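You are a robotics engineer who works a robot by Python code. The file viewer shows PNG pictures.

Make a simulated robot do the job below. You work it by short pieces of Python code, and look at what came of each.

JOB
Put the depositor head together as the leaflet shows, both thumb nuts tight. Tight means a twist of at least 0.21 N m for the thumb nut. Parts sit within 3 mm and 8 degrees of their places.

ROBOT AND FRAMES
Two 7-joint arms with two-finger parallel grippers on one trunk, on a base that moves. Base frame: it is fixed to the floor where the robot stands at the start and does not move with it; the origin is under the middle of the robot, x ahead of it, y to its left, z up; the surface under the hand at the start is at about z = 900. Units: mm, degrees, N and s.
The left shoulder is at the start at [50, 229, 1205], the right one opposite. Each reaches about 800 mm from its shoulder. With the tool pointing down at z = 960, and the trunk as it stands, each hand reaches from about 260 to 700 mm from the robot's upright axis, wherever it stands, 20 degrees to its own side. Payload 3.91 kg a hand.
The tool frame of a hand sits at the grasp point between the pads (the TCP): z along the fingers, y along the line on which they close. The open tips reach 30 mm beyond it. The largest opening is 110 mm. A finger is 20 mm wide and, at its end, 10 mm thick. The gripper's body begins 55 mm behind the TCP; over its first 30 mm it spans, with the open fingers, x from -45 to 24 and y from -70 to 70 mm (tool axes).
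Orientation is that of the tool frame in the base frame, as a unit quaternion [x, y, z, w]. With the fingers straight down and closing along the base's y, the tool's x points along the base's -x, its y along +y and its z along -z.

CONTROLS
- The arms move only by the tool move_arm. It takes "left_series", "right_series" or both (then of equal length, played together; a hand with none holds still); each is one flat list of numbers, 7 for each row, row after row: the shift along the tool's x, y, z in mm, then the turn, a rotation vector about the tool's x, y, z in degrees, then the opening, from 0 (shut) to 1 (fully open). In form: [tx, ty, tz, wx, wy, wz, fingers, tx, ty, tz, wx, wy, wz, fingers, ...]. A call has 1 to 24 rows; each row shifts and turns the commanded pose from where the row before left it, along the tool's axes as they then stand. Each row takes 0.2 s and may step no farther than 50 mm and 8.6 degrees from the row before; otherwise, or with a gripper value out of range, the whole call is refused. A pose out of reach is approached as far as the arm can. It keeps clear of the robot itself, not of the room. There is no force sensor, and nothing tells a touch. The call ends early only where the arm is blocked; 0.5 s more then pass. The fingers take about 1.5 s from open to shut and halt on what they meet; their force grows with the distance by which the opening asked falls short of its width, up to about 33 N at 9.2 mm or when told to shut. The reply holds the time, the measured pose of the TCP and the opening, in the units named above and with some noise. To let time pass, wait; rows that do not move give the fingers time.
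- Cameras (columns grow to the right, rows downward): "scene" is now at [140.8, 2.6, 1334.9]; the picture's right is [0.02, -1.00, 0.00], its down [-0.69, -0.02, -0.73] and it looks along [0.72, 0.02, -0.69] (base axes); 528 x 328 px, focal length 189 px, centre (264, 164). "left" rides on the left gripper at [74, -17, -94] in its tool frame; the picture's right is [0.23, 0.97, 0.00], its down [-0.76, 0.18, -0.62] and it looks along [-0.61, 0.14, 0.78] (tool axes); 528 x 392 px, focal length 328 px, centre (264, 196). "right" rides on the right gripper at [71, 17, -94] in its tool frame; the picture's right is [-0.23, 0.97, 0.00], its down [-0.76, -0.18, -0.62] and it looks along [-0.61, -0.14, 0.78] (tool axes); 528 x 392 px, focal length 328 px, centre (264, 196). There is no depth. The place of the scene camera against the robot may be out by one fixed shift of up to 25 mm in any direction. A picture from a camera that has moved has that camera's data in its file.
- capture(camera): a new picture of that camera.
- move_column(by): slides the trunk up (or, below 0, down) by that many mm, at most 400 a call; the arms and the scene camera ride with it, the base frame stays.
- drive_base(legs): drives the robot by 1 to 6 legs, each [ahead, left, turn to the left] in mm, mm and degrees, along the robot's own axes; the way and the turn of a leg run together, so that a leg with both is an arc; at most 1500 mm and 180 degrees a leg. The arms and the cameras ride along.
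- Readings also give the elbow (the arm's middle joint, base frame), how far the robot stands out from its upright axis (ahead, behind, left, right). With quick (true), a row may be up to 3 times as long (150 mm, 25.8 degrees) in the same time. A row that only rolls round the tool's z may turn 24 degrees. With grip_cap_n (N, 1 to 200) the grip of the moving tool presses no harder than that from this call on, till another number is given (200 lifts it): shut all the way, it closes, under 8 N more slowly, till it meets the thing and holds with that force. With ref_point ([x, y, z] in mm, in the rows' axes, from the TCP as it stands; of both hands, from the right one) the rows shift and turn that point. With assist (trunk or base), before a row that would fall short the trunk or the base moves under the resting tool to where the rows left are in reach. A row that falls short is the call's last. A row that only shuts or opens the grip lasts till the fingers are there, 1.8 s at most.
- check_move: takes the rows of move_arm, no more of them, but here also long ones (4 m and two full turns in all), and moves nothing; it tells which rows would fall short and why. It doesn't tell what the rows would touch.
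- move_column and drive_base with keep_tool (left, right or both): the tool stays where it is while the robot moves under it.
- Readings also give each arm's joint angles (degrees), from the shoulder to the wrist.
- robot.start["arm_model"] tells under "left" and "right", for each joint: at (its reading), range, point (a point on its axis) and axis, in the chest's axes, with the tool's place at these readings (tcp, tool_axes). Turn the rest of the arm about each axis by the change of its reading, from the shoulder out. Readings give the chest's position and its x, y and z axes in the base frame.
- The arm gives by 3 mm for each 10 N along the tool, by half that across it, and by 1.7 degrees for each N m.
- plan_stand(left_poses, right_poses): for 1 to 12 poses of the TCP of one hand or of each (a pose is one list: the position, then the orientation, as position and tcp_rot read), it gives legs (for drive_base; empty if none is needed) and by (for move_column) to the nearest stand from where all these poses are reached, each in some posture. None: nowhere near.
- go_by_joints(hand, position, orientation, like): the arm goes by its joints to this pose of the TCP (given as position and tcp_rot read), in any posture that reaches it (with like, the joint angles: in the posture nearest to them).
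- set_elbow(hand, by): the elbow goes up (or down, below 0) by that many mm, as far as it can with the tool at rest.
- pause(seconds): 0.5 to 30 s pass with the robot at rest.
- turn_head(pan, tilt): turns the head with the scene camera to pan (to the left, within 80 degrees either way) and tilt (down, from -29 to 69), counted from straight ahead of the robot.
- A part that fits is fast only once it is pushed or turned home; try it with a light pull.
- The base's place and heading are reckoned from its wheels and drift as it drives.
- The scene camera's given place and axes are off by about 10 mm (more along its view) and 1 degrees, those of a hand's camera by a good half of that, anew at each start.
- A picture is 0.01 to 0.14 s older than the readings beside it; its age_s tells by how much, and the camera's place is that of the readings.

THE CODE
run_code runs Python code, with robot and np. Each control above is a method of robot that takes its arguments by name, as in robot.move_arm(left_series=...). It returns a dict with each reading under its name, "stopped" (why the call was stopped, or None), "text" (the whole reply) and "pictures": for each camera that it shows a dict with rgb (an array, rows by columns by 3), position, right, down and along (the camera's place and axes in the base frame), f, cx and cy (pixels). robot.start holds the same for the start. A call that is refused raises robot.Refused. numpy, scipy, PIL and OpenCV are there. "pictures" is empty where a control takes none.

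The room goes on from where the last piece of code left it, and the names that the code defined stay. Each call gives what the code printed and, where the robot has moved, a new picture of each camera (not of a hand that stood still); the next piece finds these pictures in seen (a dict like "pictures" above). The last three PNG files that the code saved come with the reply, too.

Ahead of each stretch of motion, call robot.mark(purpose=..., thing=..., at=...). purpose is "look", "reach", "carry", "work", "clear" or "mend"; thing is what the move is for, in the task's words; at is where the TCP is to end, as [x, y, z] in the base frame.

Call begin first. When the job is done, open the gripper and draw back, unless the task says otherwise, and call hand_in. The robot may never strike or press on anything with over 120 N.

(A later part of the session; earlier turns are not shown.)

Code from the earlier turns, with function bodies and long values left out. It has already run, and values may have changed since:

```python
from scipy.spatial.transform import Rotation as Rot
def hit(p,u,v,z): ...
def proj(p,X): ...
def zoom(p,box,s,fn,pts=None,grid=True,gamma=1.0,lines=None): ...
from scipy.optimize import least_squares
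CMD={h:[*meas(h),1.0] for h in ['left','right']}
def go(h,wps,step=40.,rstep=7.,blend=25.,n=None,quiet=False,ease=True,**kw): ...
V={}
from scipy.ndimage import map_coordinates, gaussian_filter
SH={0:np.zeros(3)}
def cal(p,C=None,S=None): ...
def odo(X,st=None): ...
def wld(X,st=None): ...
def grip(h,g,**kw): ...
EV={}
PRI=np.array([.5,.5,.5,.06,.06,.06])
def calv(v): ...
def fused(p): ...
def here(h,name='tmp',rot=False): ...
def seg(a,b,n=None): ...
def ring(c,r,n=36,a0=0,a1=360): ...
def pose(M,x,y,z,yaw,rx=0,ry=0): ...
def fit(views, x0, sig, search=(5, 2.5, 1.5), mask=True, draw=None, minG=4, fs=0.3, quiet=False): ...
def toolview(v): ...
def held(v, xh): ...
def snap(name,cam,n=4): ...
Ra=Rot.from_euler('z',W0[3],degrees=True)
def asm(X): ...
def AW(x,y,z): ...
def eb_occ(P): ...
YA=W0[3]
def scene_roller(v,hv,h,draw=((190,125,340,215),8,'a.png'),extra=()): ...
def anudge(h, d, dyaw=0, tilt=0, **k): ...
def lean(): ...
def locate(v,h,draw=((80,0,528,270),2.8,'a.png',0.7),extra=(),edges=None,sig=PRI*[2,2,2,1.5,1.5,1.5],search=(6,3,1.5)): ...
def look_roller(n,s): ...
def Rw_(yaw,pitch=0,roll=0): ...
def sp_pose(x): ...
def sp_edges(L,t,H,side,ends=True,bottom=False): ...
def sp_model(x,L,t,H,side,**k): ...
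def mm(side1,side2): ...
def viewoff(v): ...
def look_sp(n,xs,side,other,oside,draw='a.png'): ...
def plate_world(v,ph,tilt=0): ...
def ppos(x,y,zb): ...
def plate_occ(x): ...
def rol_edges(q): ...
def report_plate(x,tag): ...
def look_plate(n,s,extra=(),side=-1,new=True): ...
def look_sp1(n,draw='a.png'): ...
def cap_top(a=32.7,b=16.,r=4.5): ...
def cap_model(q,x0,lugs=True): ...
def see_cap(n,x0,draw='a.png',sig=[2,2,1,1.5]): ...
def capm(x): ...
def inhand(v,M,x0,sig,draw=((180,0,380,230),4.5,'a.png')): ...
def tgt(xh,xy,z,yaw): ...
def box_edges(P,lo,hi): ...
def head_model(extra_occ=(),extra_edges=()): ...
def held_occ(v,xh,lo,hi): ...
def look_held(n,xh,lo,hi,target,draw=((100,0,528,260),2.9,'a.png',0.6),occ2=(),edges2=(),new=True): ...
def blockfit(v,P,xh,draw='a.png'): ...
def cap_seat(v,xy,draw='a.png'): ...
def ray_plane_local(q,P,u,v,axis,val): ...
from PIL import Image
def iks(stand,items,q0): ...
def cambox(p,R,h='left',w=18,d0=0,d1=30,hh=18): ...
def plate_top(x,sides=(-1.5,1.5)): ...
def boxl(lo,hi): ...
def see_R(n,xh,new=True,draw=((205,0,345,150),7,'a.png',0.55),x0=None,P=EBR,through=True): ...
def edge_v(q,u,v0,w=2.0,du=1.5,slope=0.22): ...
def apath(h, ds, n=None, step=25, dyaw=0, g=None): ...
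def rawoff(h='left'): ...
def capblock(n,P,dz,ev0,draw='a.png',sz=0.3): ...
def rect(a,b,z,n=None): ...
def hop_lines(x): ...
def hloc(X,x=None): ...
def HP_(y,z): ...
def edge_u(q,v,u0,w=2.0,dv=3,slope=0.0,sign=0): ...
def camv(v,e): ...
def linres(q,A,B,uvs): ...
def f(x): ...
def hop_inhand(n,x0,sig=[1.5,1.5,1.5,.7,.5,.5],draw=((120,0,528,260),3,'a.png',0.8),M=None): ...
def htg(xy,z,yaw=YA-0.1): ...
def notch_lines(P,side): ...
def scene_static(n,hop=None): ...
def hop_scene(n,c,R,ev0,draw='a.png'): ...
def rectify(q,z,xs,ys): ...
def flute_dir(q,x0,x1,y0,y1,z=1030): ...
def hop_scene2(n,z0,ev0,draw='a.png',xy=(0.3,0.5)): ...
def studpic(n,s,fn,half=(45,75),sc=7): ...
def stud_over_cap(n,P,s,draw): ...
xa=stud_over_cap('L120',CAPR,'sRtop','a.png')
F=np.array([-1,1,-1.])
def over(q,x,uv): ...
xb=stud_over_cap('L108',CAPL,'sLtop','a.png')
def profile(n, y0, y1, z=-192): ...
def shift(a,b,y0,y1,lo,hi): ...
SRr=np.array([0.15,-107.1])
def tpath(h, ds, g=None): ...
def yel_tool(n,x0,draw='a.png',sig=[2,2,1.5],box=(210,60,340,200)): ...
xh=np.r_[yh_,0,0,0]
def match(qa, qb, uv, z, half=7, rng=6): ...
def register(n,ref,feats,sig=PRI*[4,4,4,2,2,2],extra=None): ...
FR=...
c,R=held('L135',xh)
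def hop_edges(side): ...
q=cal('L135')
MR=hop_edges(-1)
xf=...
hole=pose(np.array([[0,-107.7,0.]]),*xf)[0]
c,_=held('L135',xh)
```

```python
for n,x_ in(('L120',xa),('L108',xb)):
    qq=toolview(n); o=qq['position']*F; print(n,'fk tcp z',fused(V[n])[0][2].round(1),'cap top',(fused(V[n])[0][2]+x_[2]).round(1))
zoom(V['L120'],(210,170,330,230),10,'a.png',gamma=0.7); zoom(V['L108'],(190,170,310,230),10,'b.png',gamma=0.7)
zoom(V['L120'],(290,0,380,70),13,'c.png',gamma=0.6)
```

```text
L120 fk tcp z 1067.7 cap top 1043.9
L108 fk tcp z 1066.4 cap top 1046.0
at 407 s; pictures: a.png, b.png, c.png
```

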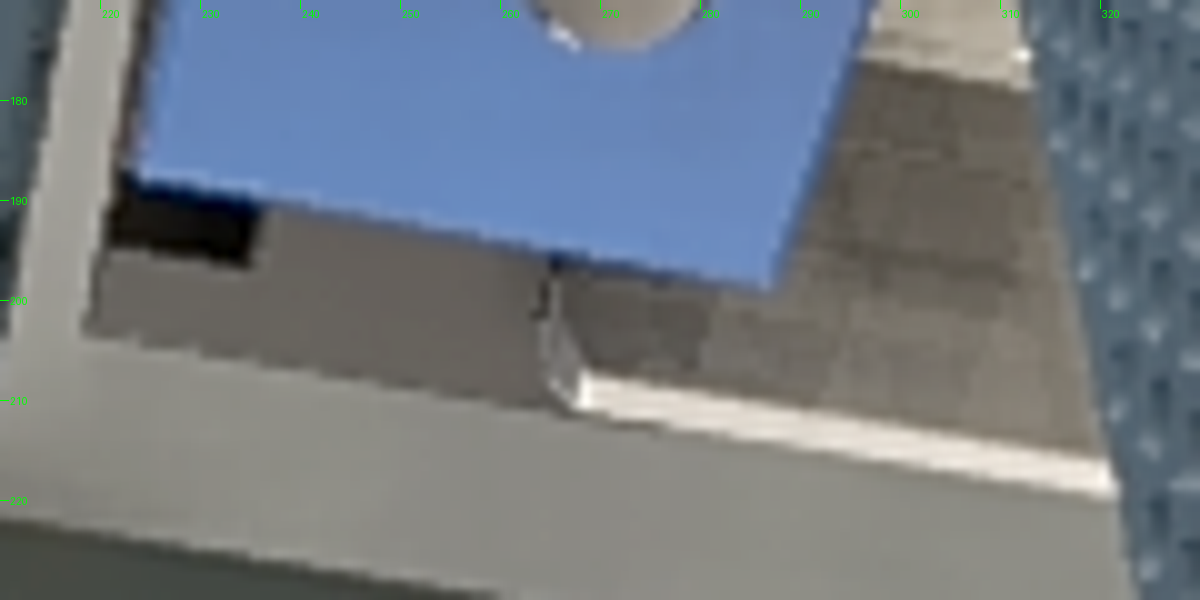

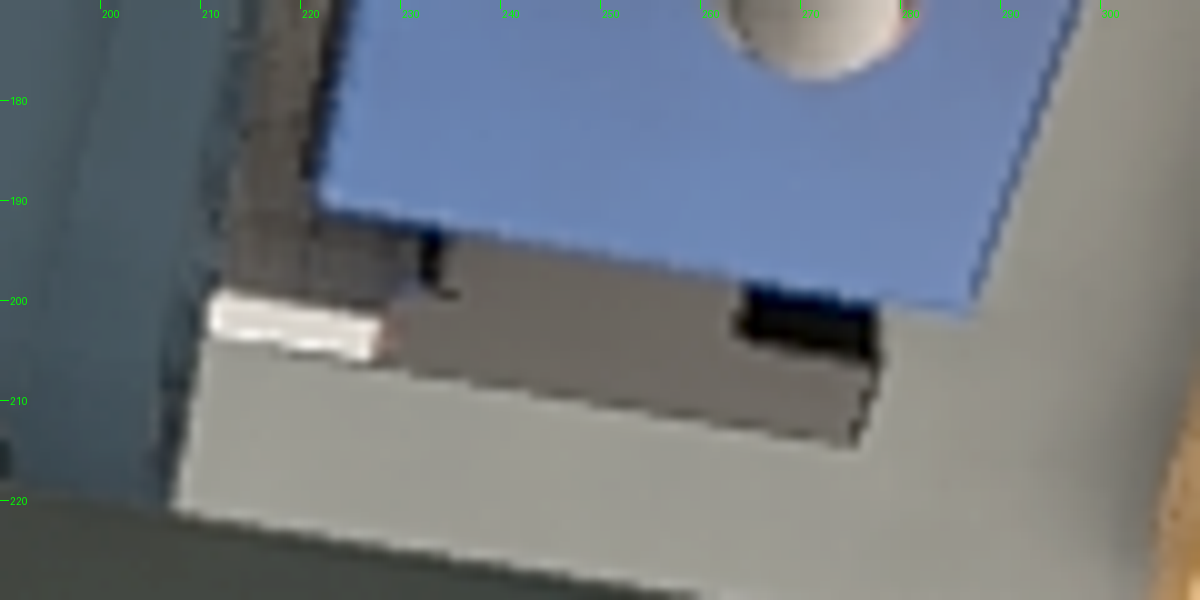

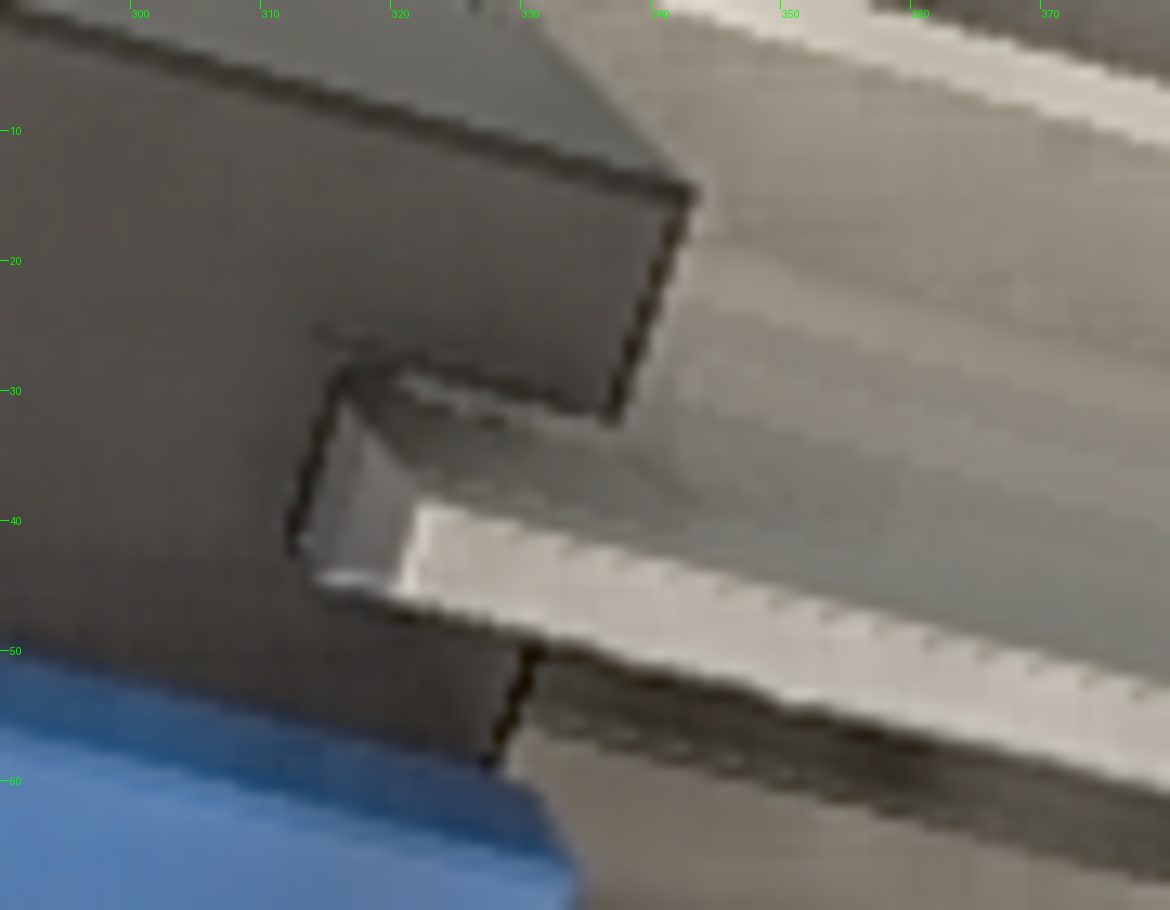

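```python
xh=np.array([-1.35,-0.25,-24.5,0,0,0])
anudge('left',[1.5,-0.1,-9],0,n=3)
here('left','L136',rot=True); snap('L136','left',6); print(lean(),rawoff(),'fk held',asm(held('L136',xh)[0]).round(2))
FR2=FR[:8]
register('L136','L112',FR2); print('held',asm(held('L136',xh)[0]).round(2))
zoom(calv('L136'),(240,85,305,165),13,'a.png',gamma=0.9,pts=[AW(*SRr,z) for z in(1047.5,1068.4)])
```

```text
([0.0, 0.0], 1203.7) [ 0.4 -0.7  0.1] fk held [   0.2 -108.4 1078.8]
ncc [np.float64(0.98), np.float64(0.98), np.float64(0.91), np.float64(0.78), np.float64(0.97), np.float64(1.0), np.float64(0.99), np.float64(0.98)]
[ 1.87  0.71 -2.5   0.1  -0.01  0.05] +- [0.32 0.63 0.77 0.1  0.07 0.12] res [-0.9  0.1 -0.4  0.3  0.8  0.7  2.5 -1.4  0.1  0.2 -2.6  0.1  0.3 -1.1]
held [  -1.4 -106.9 1081.1]
at 408 s; pictures: scene, left, a.png
```

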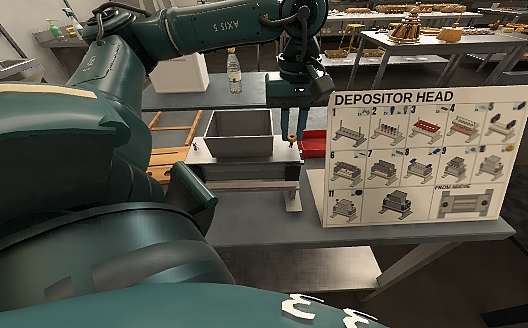

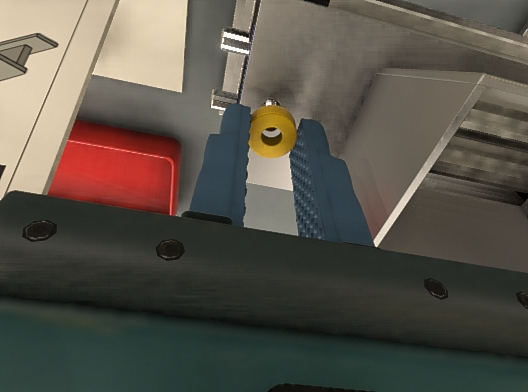

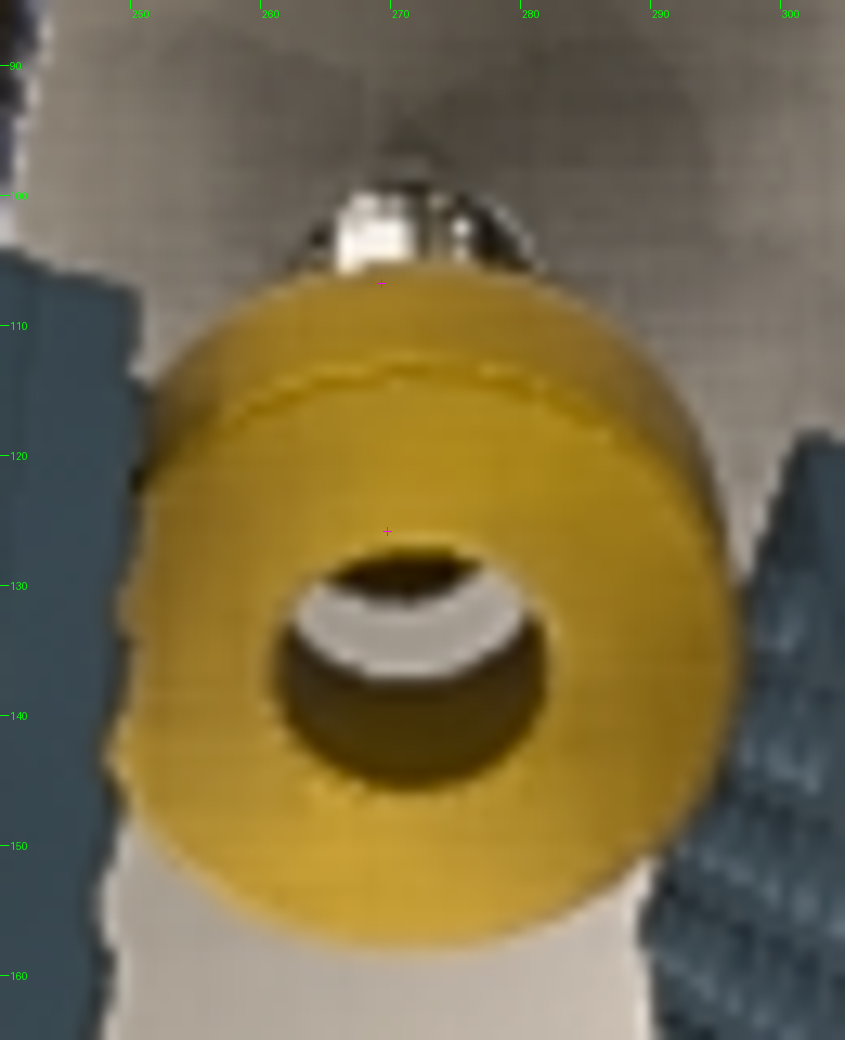

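```python
apath('left',[[0.5,0.3,-1.2],[0.5,0.3,-3.7],[0.5,0.3,-6.8],[0.5,0.3,-10]])
here('left','L137',rot=True); snap('L137','left',6); print(lean(),rawoff(),'fk held',asm(held('L137',xh)[0]).round(2))
zoom(cal('L137'),(240,95,305,165),13,'a.png',gamma=0.9)
```

```text
([0.0, 0.0], 1203.7) [ 1.8 -0.6 -1.3] fk held [  -0.6 -108.2 1070.3]
at 409 s; pictures: scene, left, a.png
```

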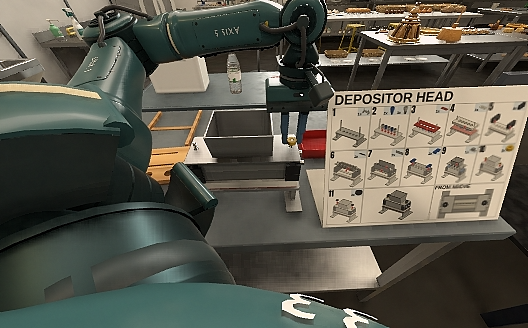

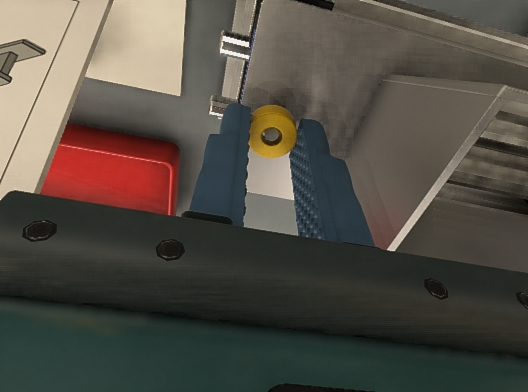

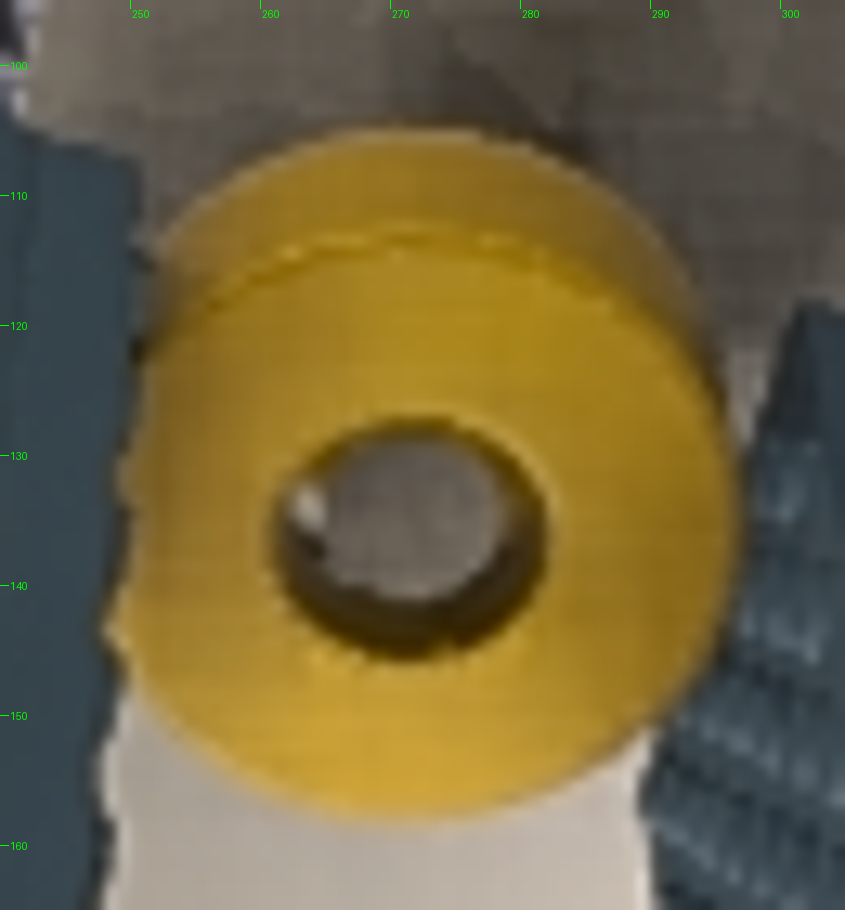

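```python
apath('left',[[0.1,0,-3.5],[0.1,0,-8],[0.1,0,-12],[0.1,0,-14.5]])
here('left','L138',rot=True); snap('L138','left',6); ro=rawoff(); print(lean(),ro,'fk held',asm(held('L138',xh)[0]).round(2))
if ro[2]>-2.3:
    apath('left',[[0,0,-1.8],[0,0,-3.3]])
    here('left','L139',rot=True); snap('L139','left',6); ro=rawoff(); print(lean(),ro,'fk held',asm(held('L139',xh)[0]).round(2))
nn='L139' if 'L139' in V else 'L138'
yel_tool(nn,xh[:3],draw='a.png')
```

```text
([-0.8, 0.3], 1204.4) [ 2.1 -0.7 -4.2] fk held [  -0.8 -108.2 1058.7]
fit [ -1.36  -0.24 -24.64] +- [0.23 0.1  0.46] [(48, 0.18)]
at 410 s; pictures: scene, left, a.png
```

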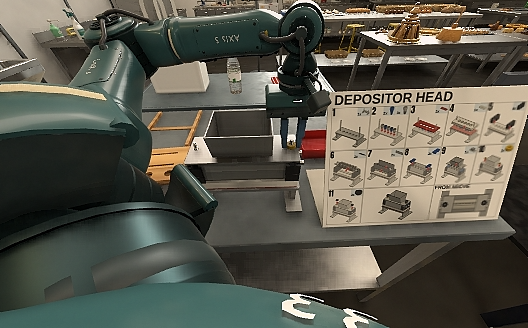

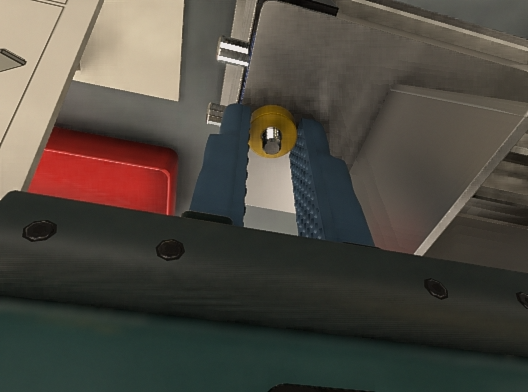

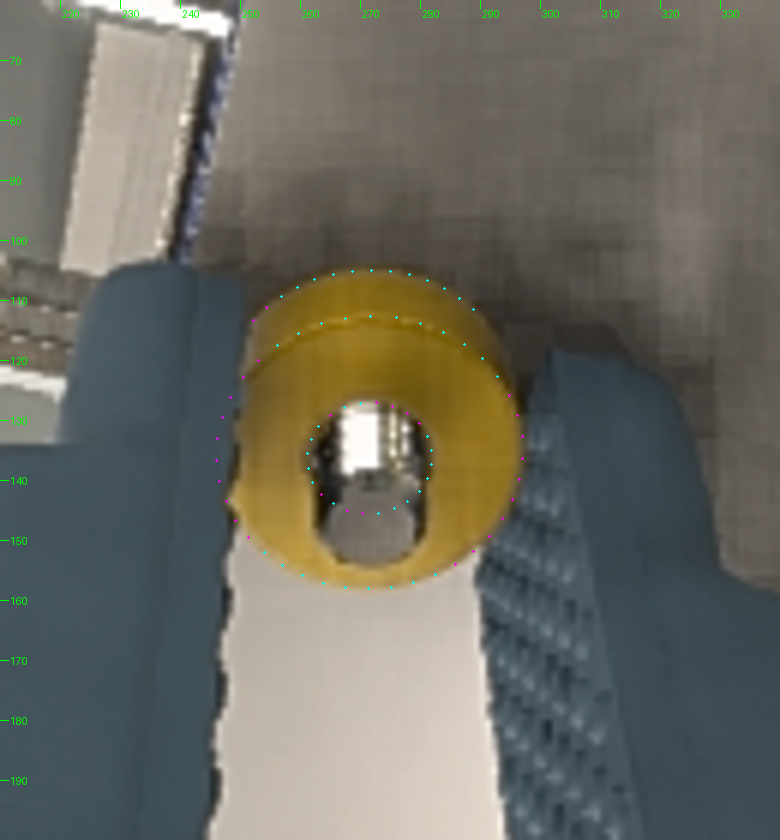

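```python
robot.mark(purpose='mend',thing='hopper',at=[float(v) for v in CMD['left'][0]+[0,-1,-5]])
apath('left',[[-0.3,0,2.8]])
grip('left',0.26)
apath('left',[[0,0,-2.5],[0,0,-4.9]])
here('left','L140',rot=True); snap('L140','left',6); print(lean(),rawoff(),'fk tcp',asm(wld(fused(V['L140'])[0])).round(2))
apath('left',[[0,-0.6,0],[0,-1.2,0],[0,-1.8,0],[0,-2.4,0]])
here('left','L141',rot=True); snap('L141','left',6); snap('S59','scene',8); print(lean(),rawoff(),'fk tcp',asm(wld(fused(V['L141'])[0])).round(2))
x=hop_scene2('S59',1045,EV['S57'],'b.png')
im=Image.new('RGB',(1400,900))
for i,n in enumerate(['L140','L141']):
    zoom(V[n],(205,0,345,180),5,'d.png',gamma=0.8); im.paste(Image.open('d.png'),(700*i,0))
im.save('a.png')
```

```text
gap 28.9 t 411.0
([-0.6, 0.3], 1203.6) [ 0.9 -0.1 -4.9] fk tcp [   1.4 -108.3 1081.8]
([-0.6, 0.6], 1203.4) [ 0.9 -3.1 -4.8] fk tcp [   1.4 -107.7 1081.7]
fit [   3.42    0.05    3.39   -0.19    0.15    0.21  511.25   -2.1  1045.52  -11.23   -0.08   -0.25] +- [0.52 0.51 0.59 0.07 0.07 0.09 0.36 0.29 0.55 0.18 0.2  0.22] [(116, 0.19)]
flange asm [  -0.    -0.1 1045.5] yaw -0.03 [-0.1 -0.2]
at 413 s; pictures: scene, left, b.png, d.png, a.png
```

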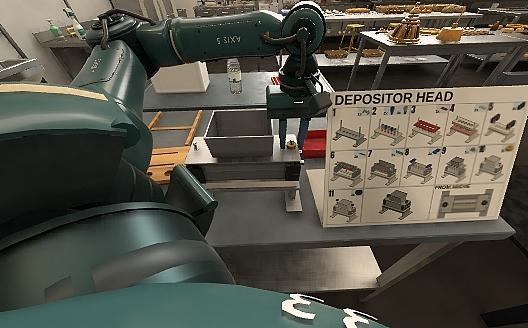

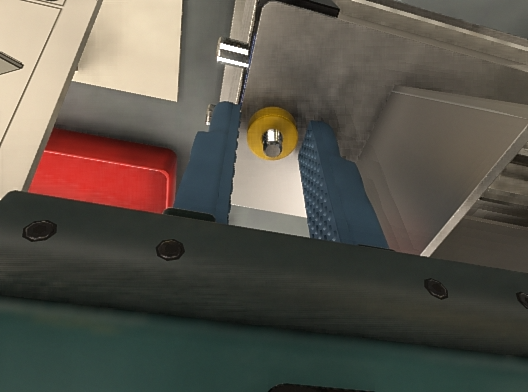

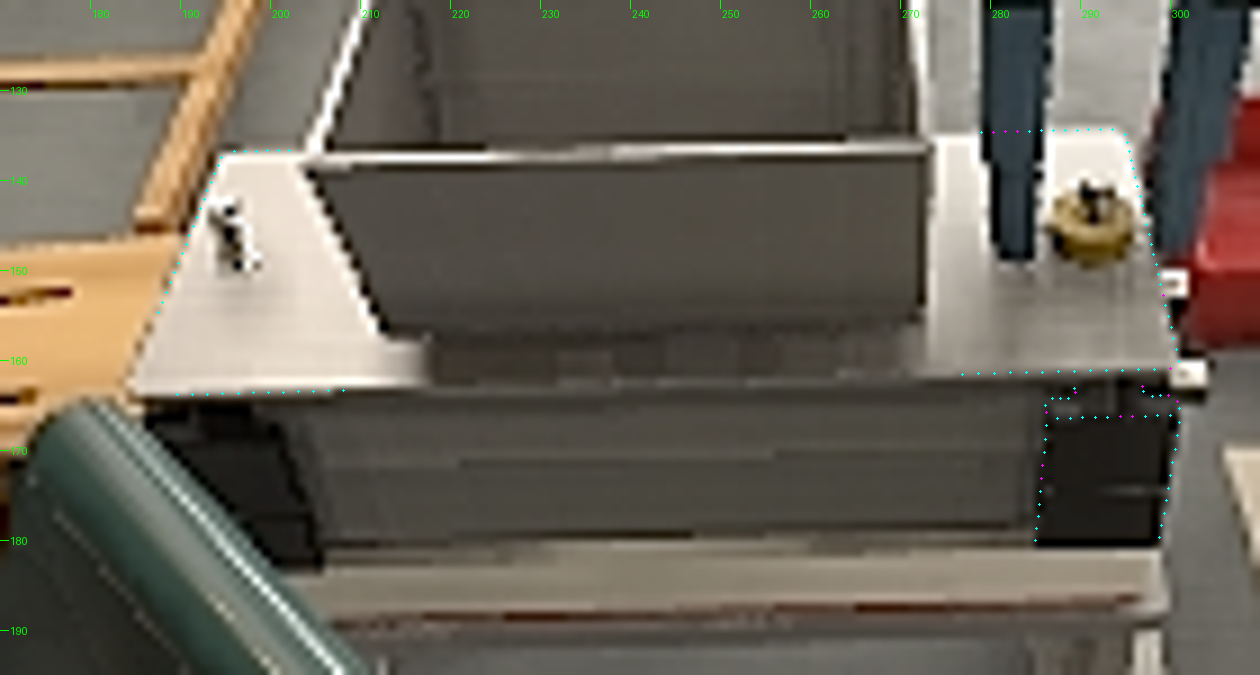

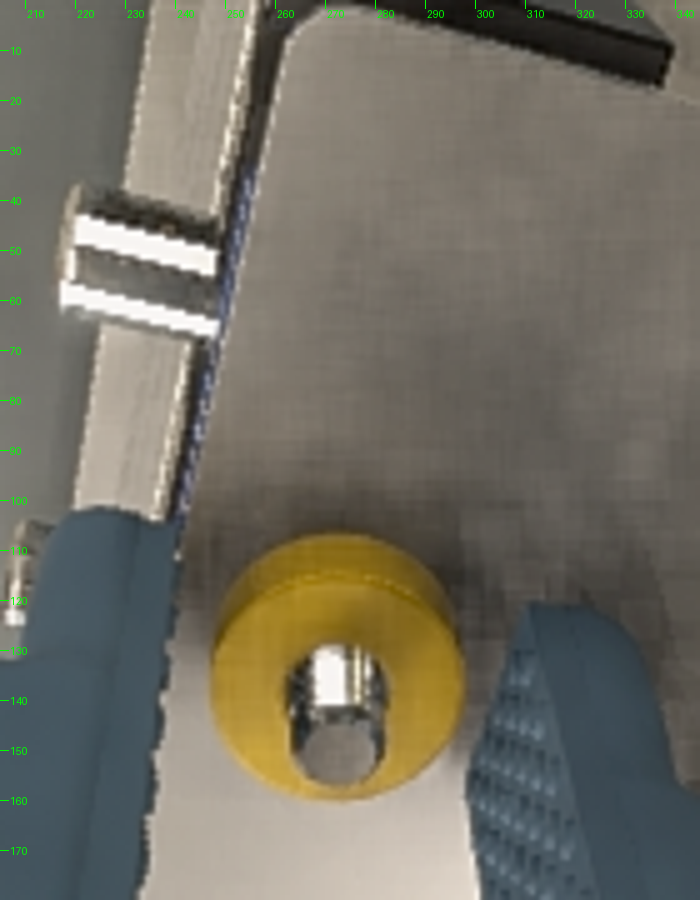

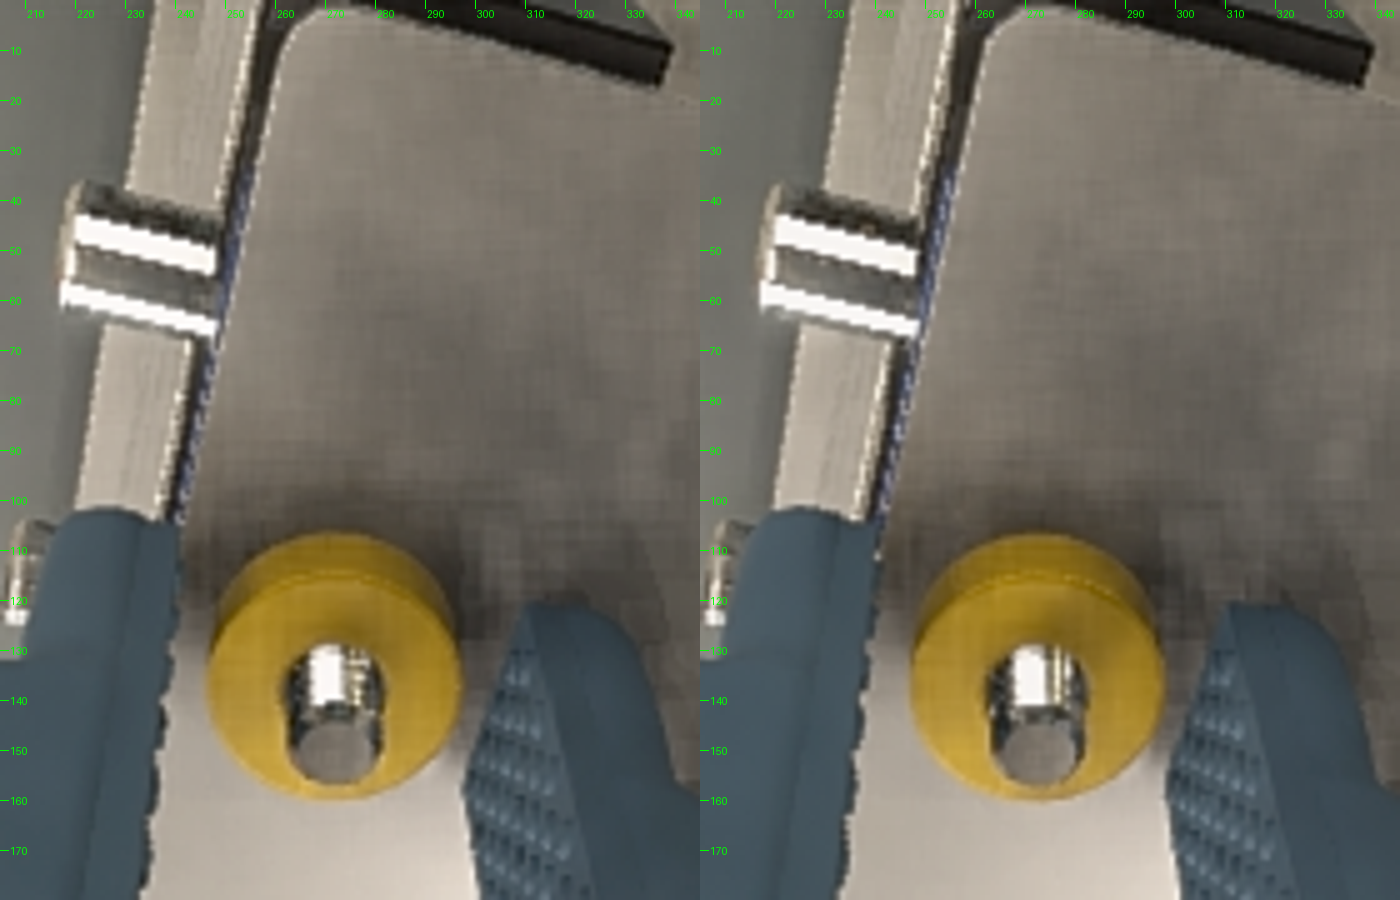

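```python
def flange_vs_block(n):
    qq=V[n]; a=edge_u(qq,20,258.5,3,5,-0.2,1); b=edge_u(qq,20,231.5,3,5,-0.14,1); return round(a,2),round(b,2),round(a-b,2)
print(flange_vs_block('L140'),flange_vs_block('L141'))
z0=fused(V['L141'])[0][2]; d0=flange_vs_block('L141')[2]
for i,n in enumerate(['L142','L143']):
    apath('left',[[0,-0.9,0],[0,-1.8,0],[0,-2.6,0]])
    here('left',n,rot=True); snap(n,'left',6); print(lean(),rawoff(),'fk tcp',asm(wld(fused(V[n])[0])).round(2),flange_vs_block(n))
    if fused(V[n])[0][2]<z0-1.5 or abs(flange_vs_block(n)[2]-d0)>0.8: break
im=Image.new('RGB',(1400,900))
for i,m in enumerate(['L141',n]):
    zoom(V[m],(205,0,345,180),5,'d.png',gamma=0.8); im.paste(Image.open('d.png'),(700*i,0))
im.save('a.png')
```

```text
(np.float64(258.9), np.float64(233.0), np.float64(25.9)) (np.float64(259.5), np.float64(232.3), np.float64(27.2))
([-0.3, 0.5], 1203.3) [ 1.1 -1.2 -5.2] fk tcp [   1.2 -112.2 1082.1] (np.float64(256.25), np.float64(234.5), np.float64(21.75))
at 413 s; pictures: scene, d.png, a.png
```

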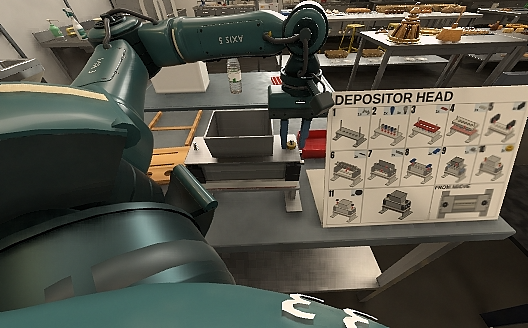

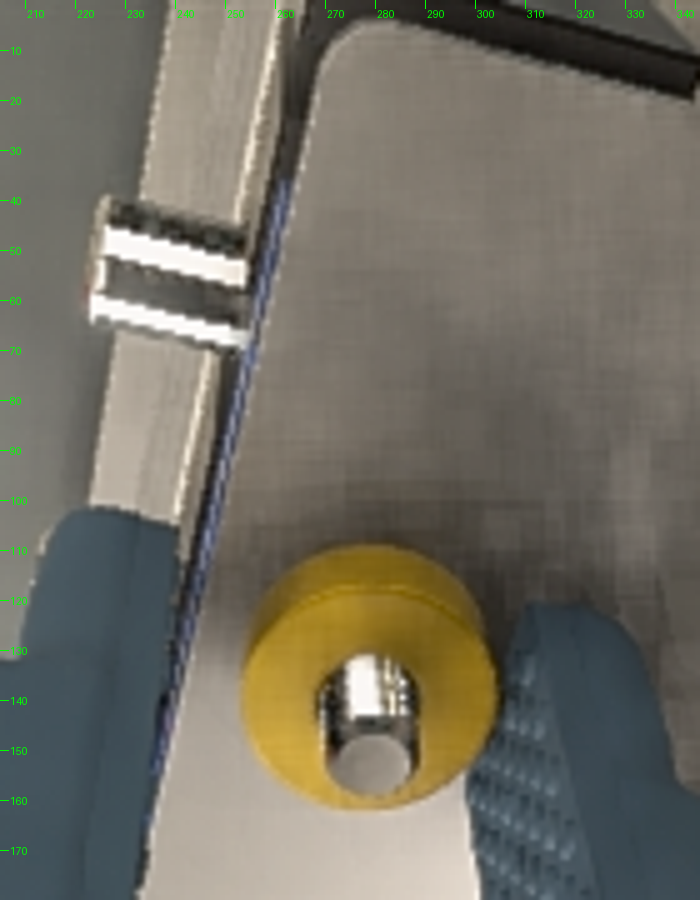

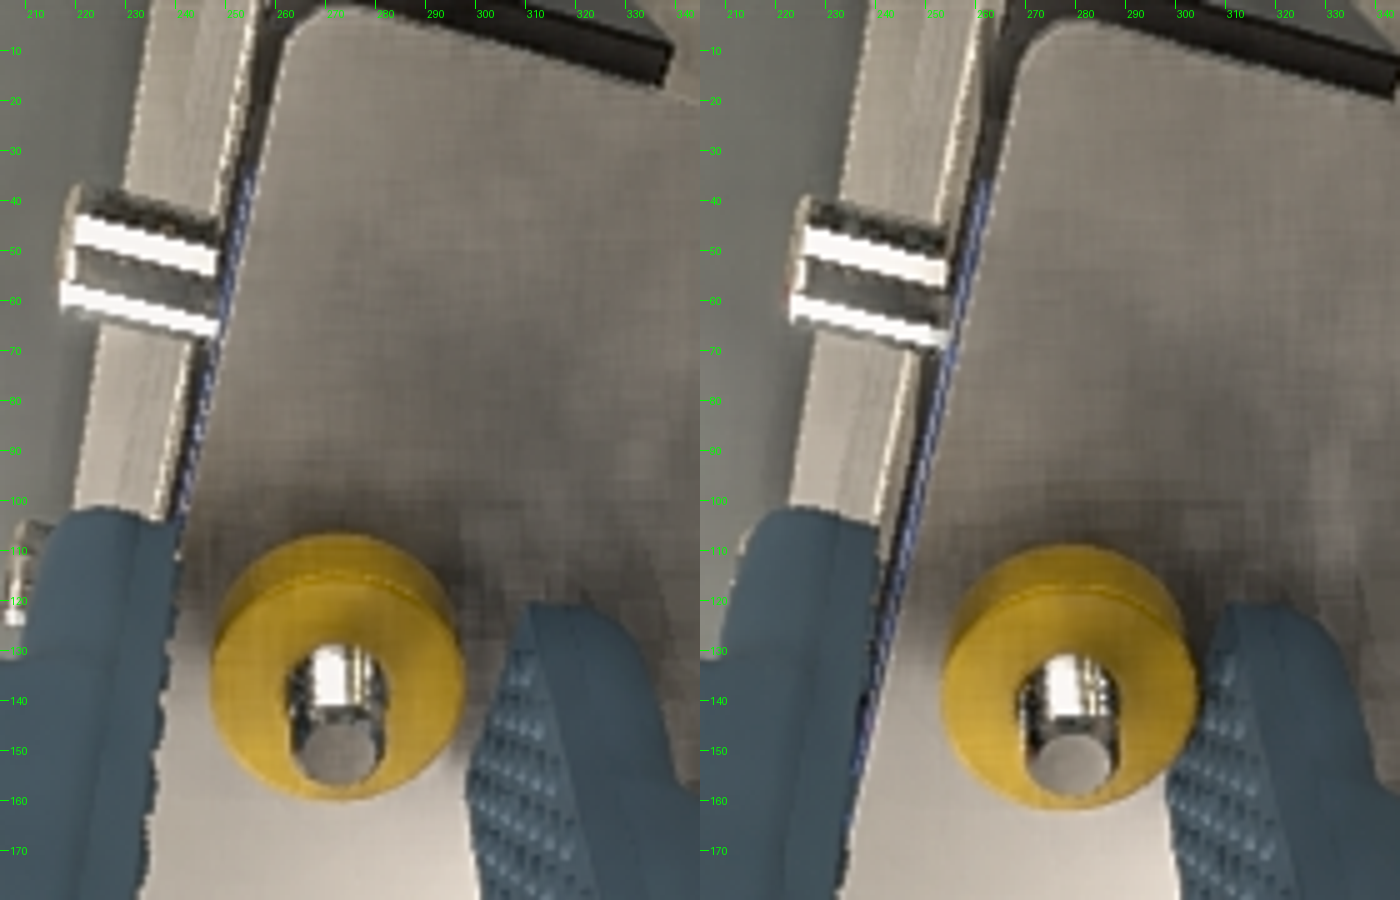

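```python
def fkasm(n): return asm(wld(fused(V[n])[0]))
a0=fkasm('L142')
robot.mark(purpose='mend',thing='hopper',at=[float(v) for v in odo(AW(0.5,-64.3,1129))])
Rn=CMD['left'][1]
go('left',[(odo(AW(a0[0],-109,1095)),None,None),(odo(AW(0.8,-107,1158)),None,None),(odo(AW(0.8,-66,1158)),None,None),(odo(AW(0.8,-64.5,1133)),None,0.2)],step=24,blend=9)
here('left','L143',rot=True); snap('L143','left',6); print(lean(),rawoff(),fkasm('L143'))
q=cal('L143')
MW=np.concatenate([seg([-50,-64.8,66.7],[50,-64.8,66.7],36),seg([-48,-61.55,66.7],[48,-61.55,66.7],36),seg([-45,-122.5,0],[45,-122.5,0],40),seg([47.5,-121,0],[47.5,-85,0],14),seg([-51.5,-60,66.3],[-51.5,-30,66.3],12)])
xf2=fit([(q,lambda x:pose(MW,*x))],xf,[2,2,1,.4,.2,.2],search=(6,3,2,1.5),minG=2,draw={0:((100,0,450,250),3.6,'a.png',0.9)})
print('wall',asm(pose(np.array([[0,-63.2,66.7]]),*xf2)[0]))
```

```text
left at [ 480.1  -26.1 1129.6] err [ 0.  -0.2 -3.4] rot err [-0.3  0.  -0.1] gap 21.9 J [114.2, 74.9, -92.5, 123.8, -73.0, 103.4, -81.1] elb [581.9, 247.1, 1241.8] t 415.8
([0.0, 0.0], 1200.9) [ 0.5 -0.4 -1.7] [   1.2  -65.1 1129.3]
fit [ 510.98   -2.81 1051.39  -11.05   -0.3     0.11] +- [0.21 0.1  0.59 0.06 0.13 0.11] [(112, 0.2)]
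wall [   0.1  -63.7 1118.4]
at 416 s; pictures: scene, left, a.png
```

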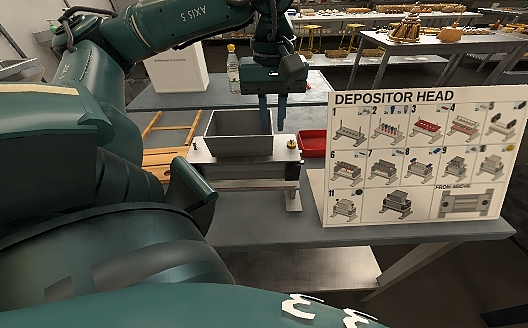

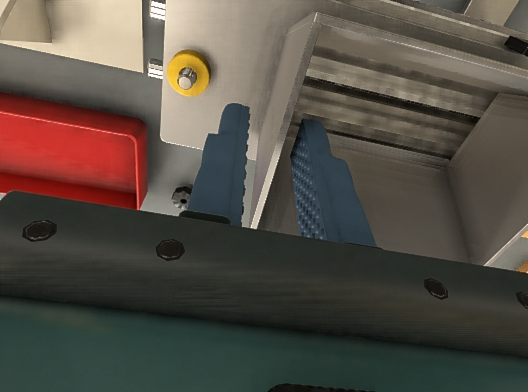

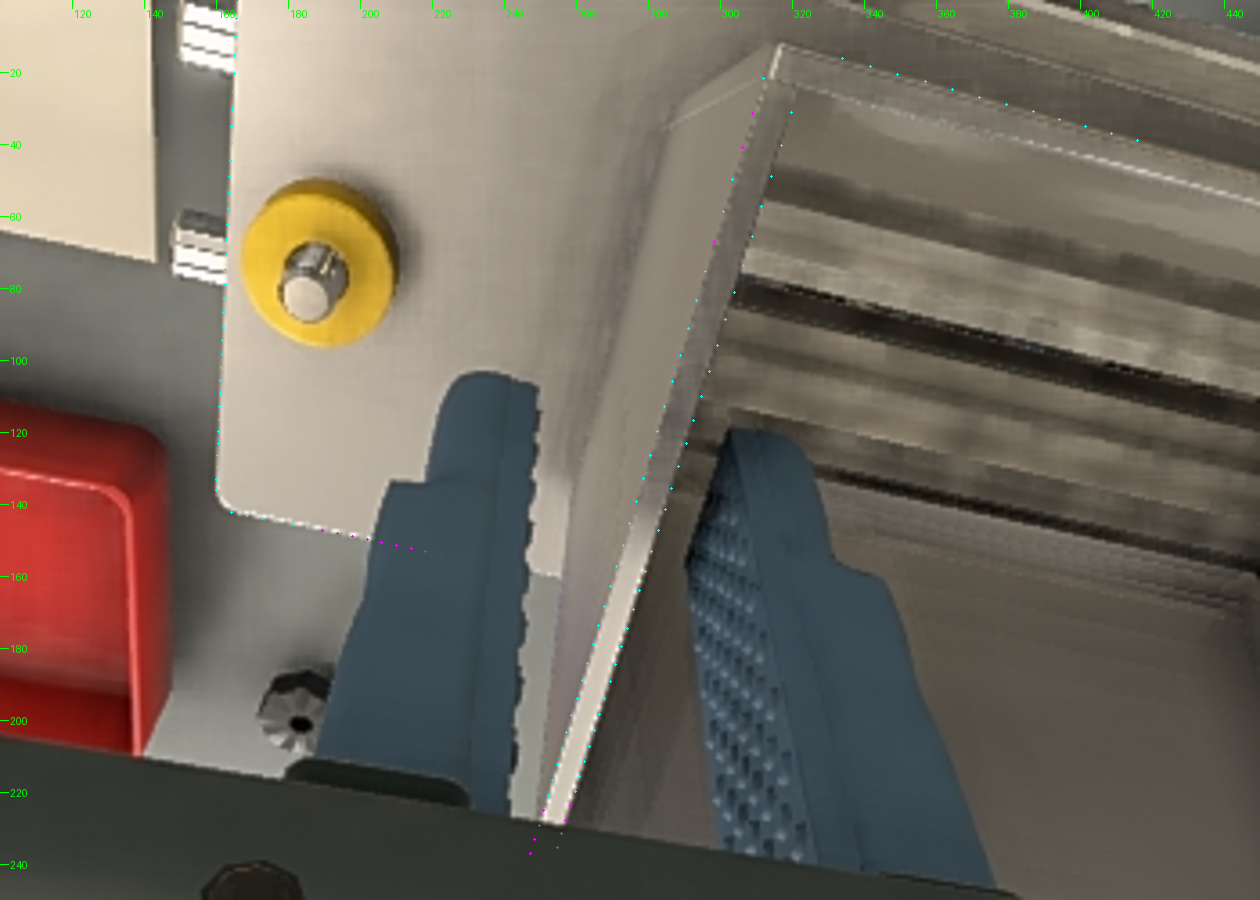

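```python
def track2(a,b,feats,half=7):
    qa=cal(a); qb=dict(qa); qb['rgb']=V[b]['rgb']; out=[]
    for nm,uv,z in feats:
        X0,uv2,s=match(qa,qb,uv,z,half,6); d=Ra.inv().apply(hit(qa,*uv2,z)-X0); out.append(f'{nm} {d[0]:.2f},{d[1]:.2f} ({s:.2f})')
    print(' | '.join(out))
FT=[('stud',(184.5,83),1069),('shaft',(151,68),1018),('tray',(135,140),935),('rimC',(318,18),1118),('flC',(163,139),1051.4),('spacer',(205,60),1056),('farIn',(452,165),1050)]
grip('left',0)
here('left','L144',rot=True); snap('L144','left',6); print(lean(),rawoff(),fkasm('L144'))
track2('L143','L144',FT)
zoom(V['L144'],(100,0,450,250),3.6,'a.png',gamma=0.9)
```

```text
gap 2.7 t 417.0
([0.3, 0.2], 1200.8) [ 0.5 -1.4 -0.5] [   1.2  -64.1 1128.1]
stud 0.55,-0.50 (0.98) | shaft 0.85,-0.81 (0.99) | tray 2.17,-1.10 (0.99) | rimC -0.27,-2.35 (0.98) | flC -0.64,-1.26 (1.00) | spacer -0.41,-0.36 (0.99) | farIn -0.47,-3.52 (0.85)
at 417 s; pictures: scene, left, a.png
```

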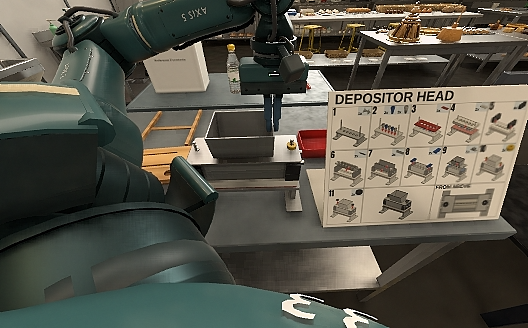

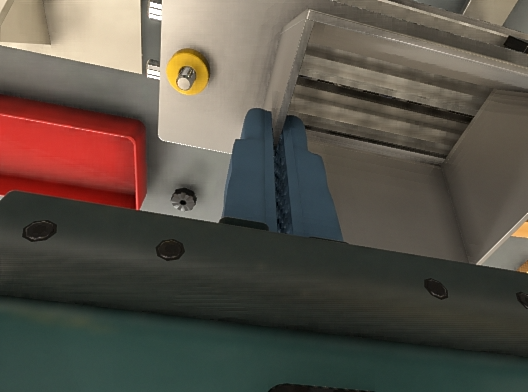

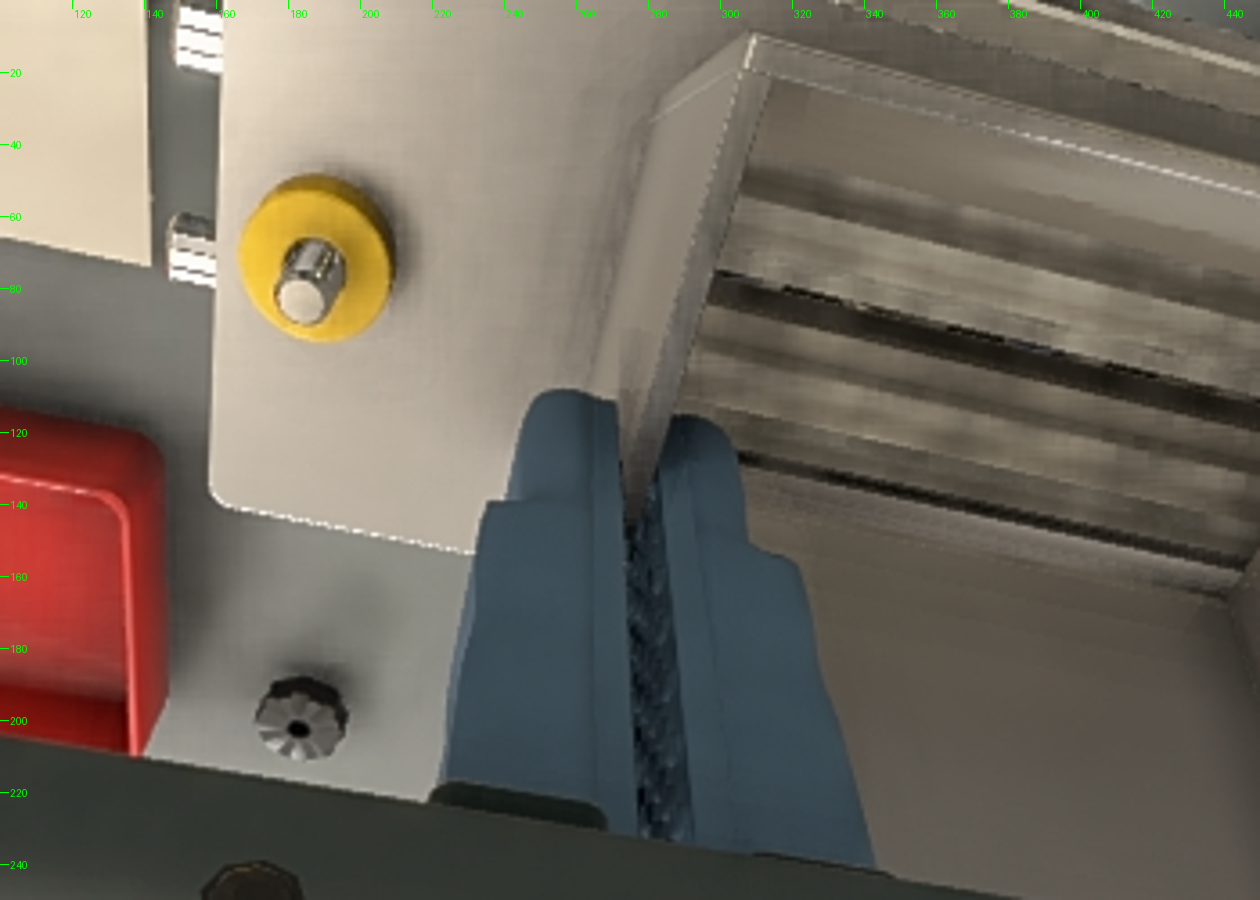

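```python
apath('left',[[0,0.3,-1.8],[0,0.6,-3.6]])
here('left','L145',rot=True); snap('L145','left',6); snap('S60','scene',8); print(lean(),rawoff(),fkasm('L145'))
track2('L143','L145',FT)
x=hop_scene2('S60',1044,EV['S59'],'b.png')
im=Image.new('RGB',(1400,640))
for i,m in enumerate(['L143','L145']):
    zoom(V[m],(458,0,528,64),10,'d.png',gamma=0.7); im.paste(Image.open('d.png'),(700*i,0))
im.save('a.png')
```

```text
([-0.2, 0.1], 1201.0) [ 1.4 -0.5 -3.6] [   0.3  -64.4 1127.5]
stud 0.80,-0.59 (0.98) | shaft 0.78,-0.86 (0.99) | tray 1.17,-1.02 (0.99) | rimC -0.28,-2.37 (0.97) | flC -0.70,-1.10 (1.00) | spacer -0.32,-0.35 (1.00) | farIn -0.47,-3.59 (0.85)
fit [   2.39    0.09    3.98   -0.21   -0.      0.23  511.41   -1.69 1041.73  -11.17   -0.23   -0.14] +- [0.53 0.52 0.58 0.07 0.07 0.09 0.36 0.29 0.59 0.17 0.2  0.21] [(115, 0.18)]
flange asm [   0.1    0.3 1041.7] yaw 0.03 [-0.2 -0.1]
at 418 s; pictures: scene, b.png, d.png, a.png
```

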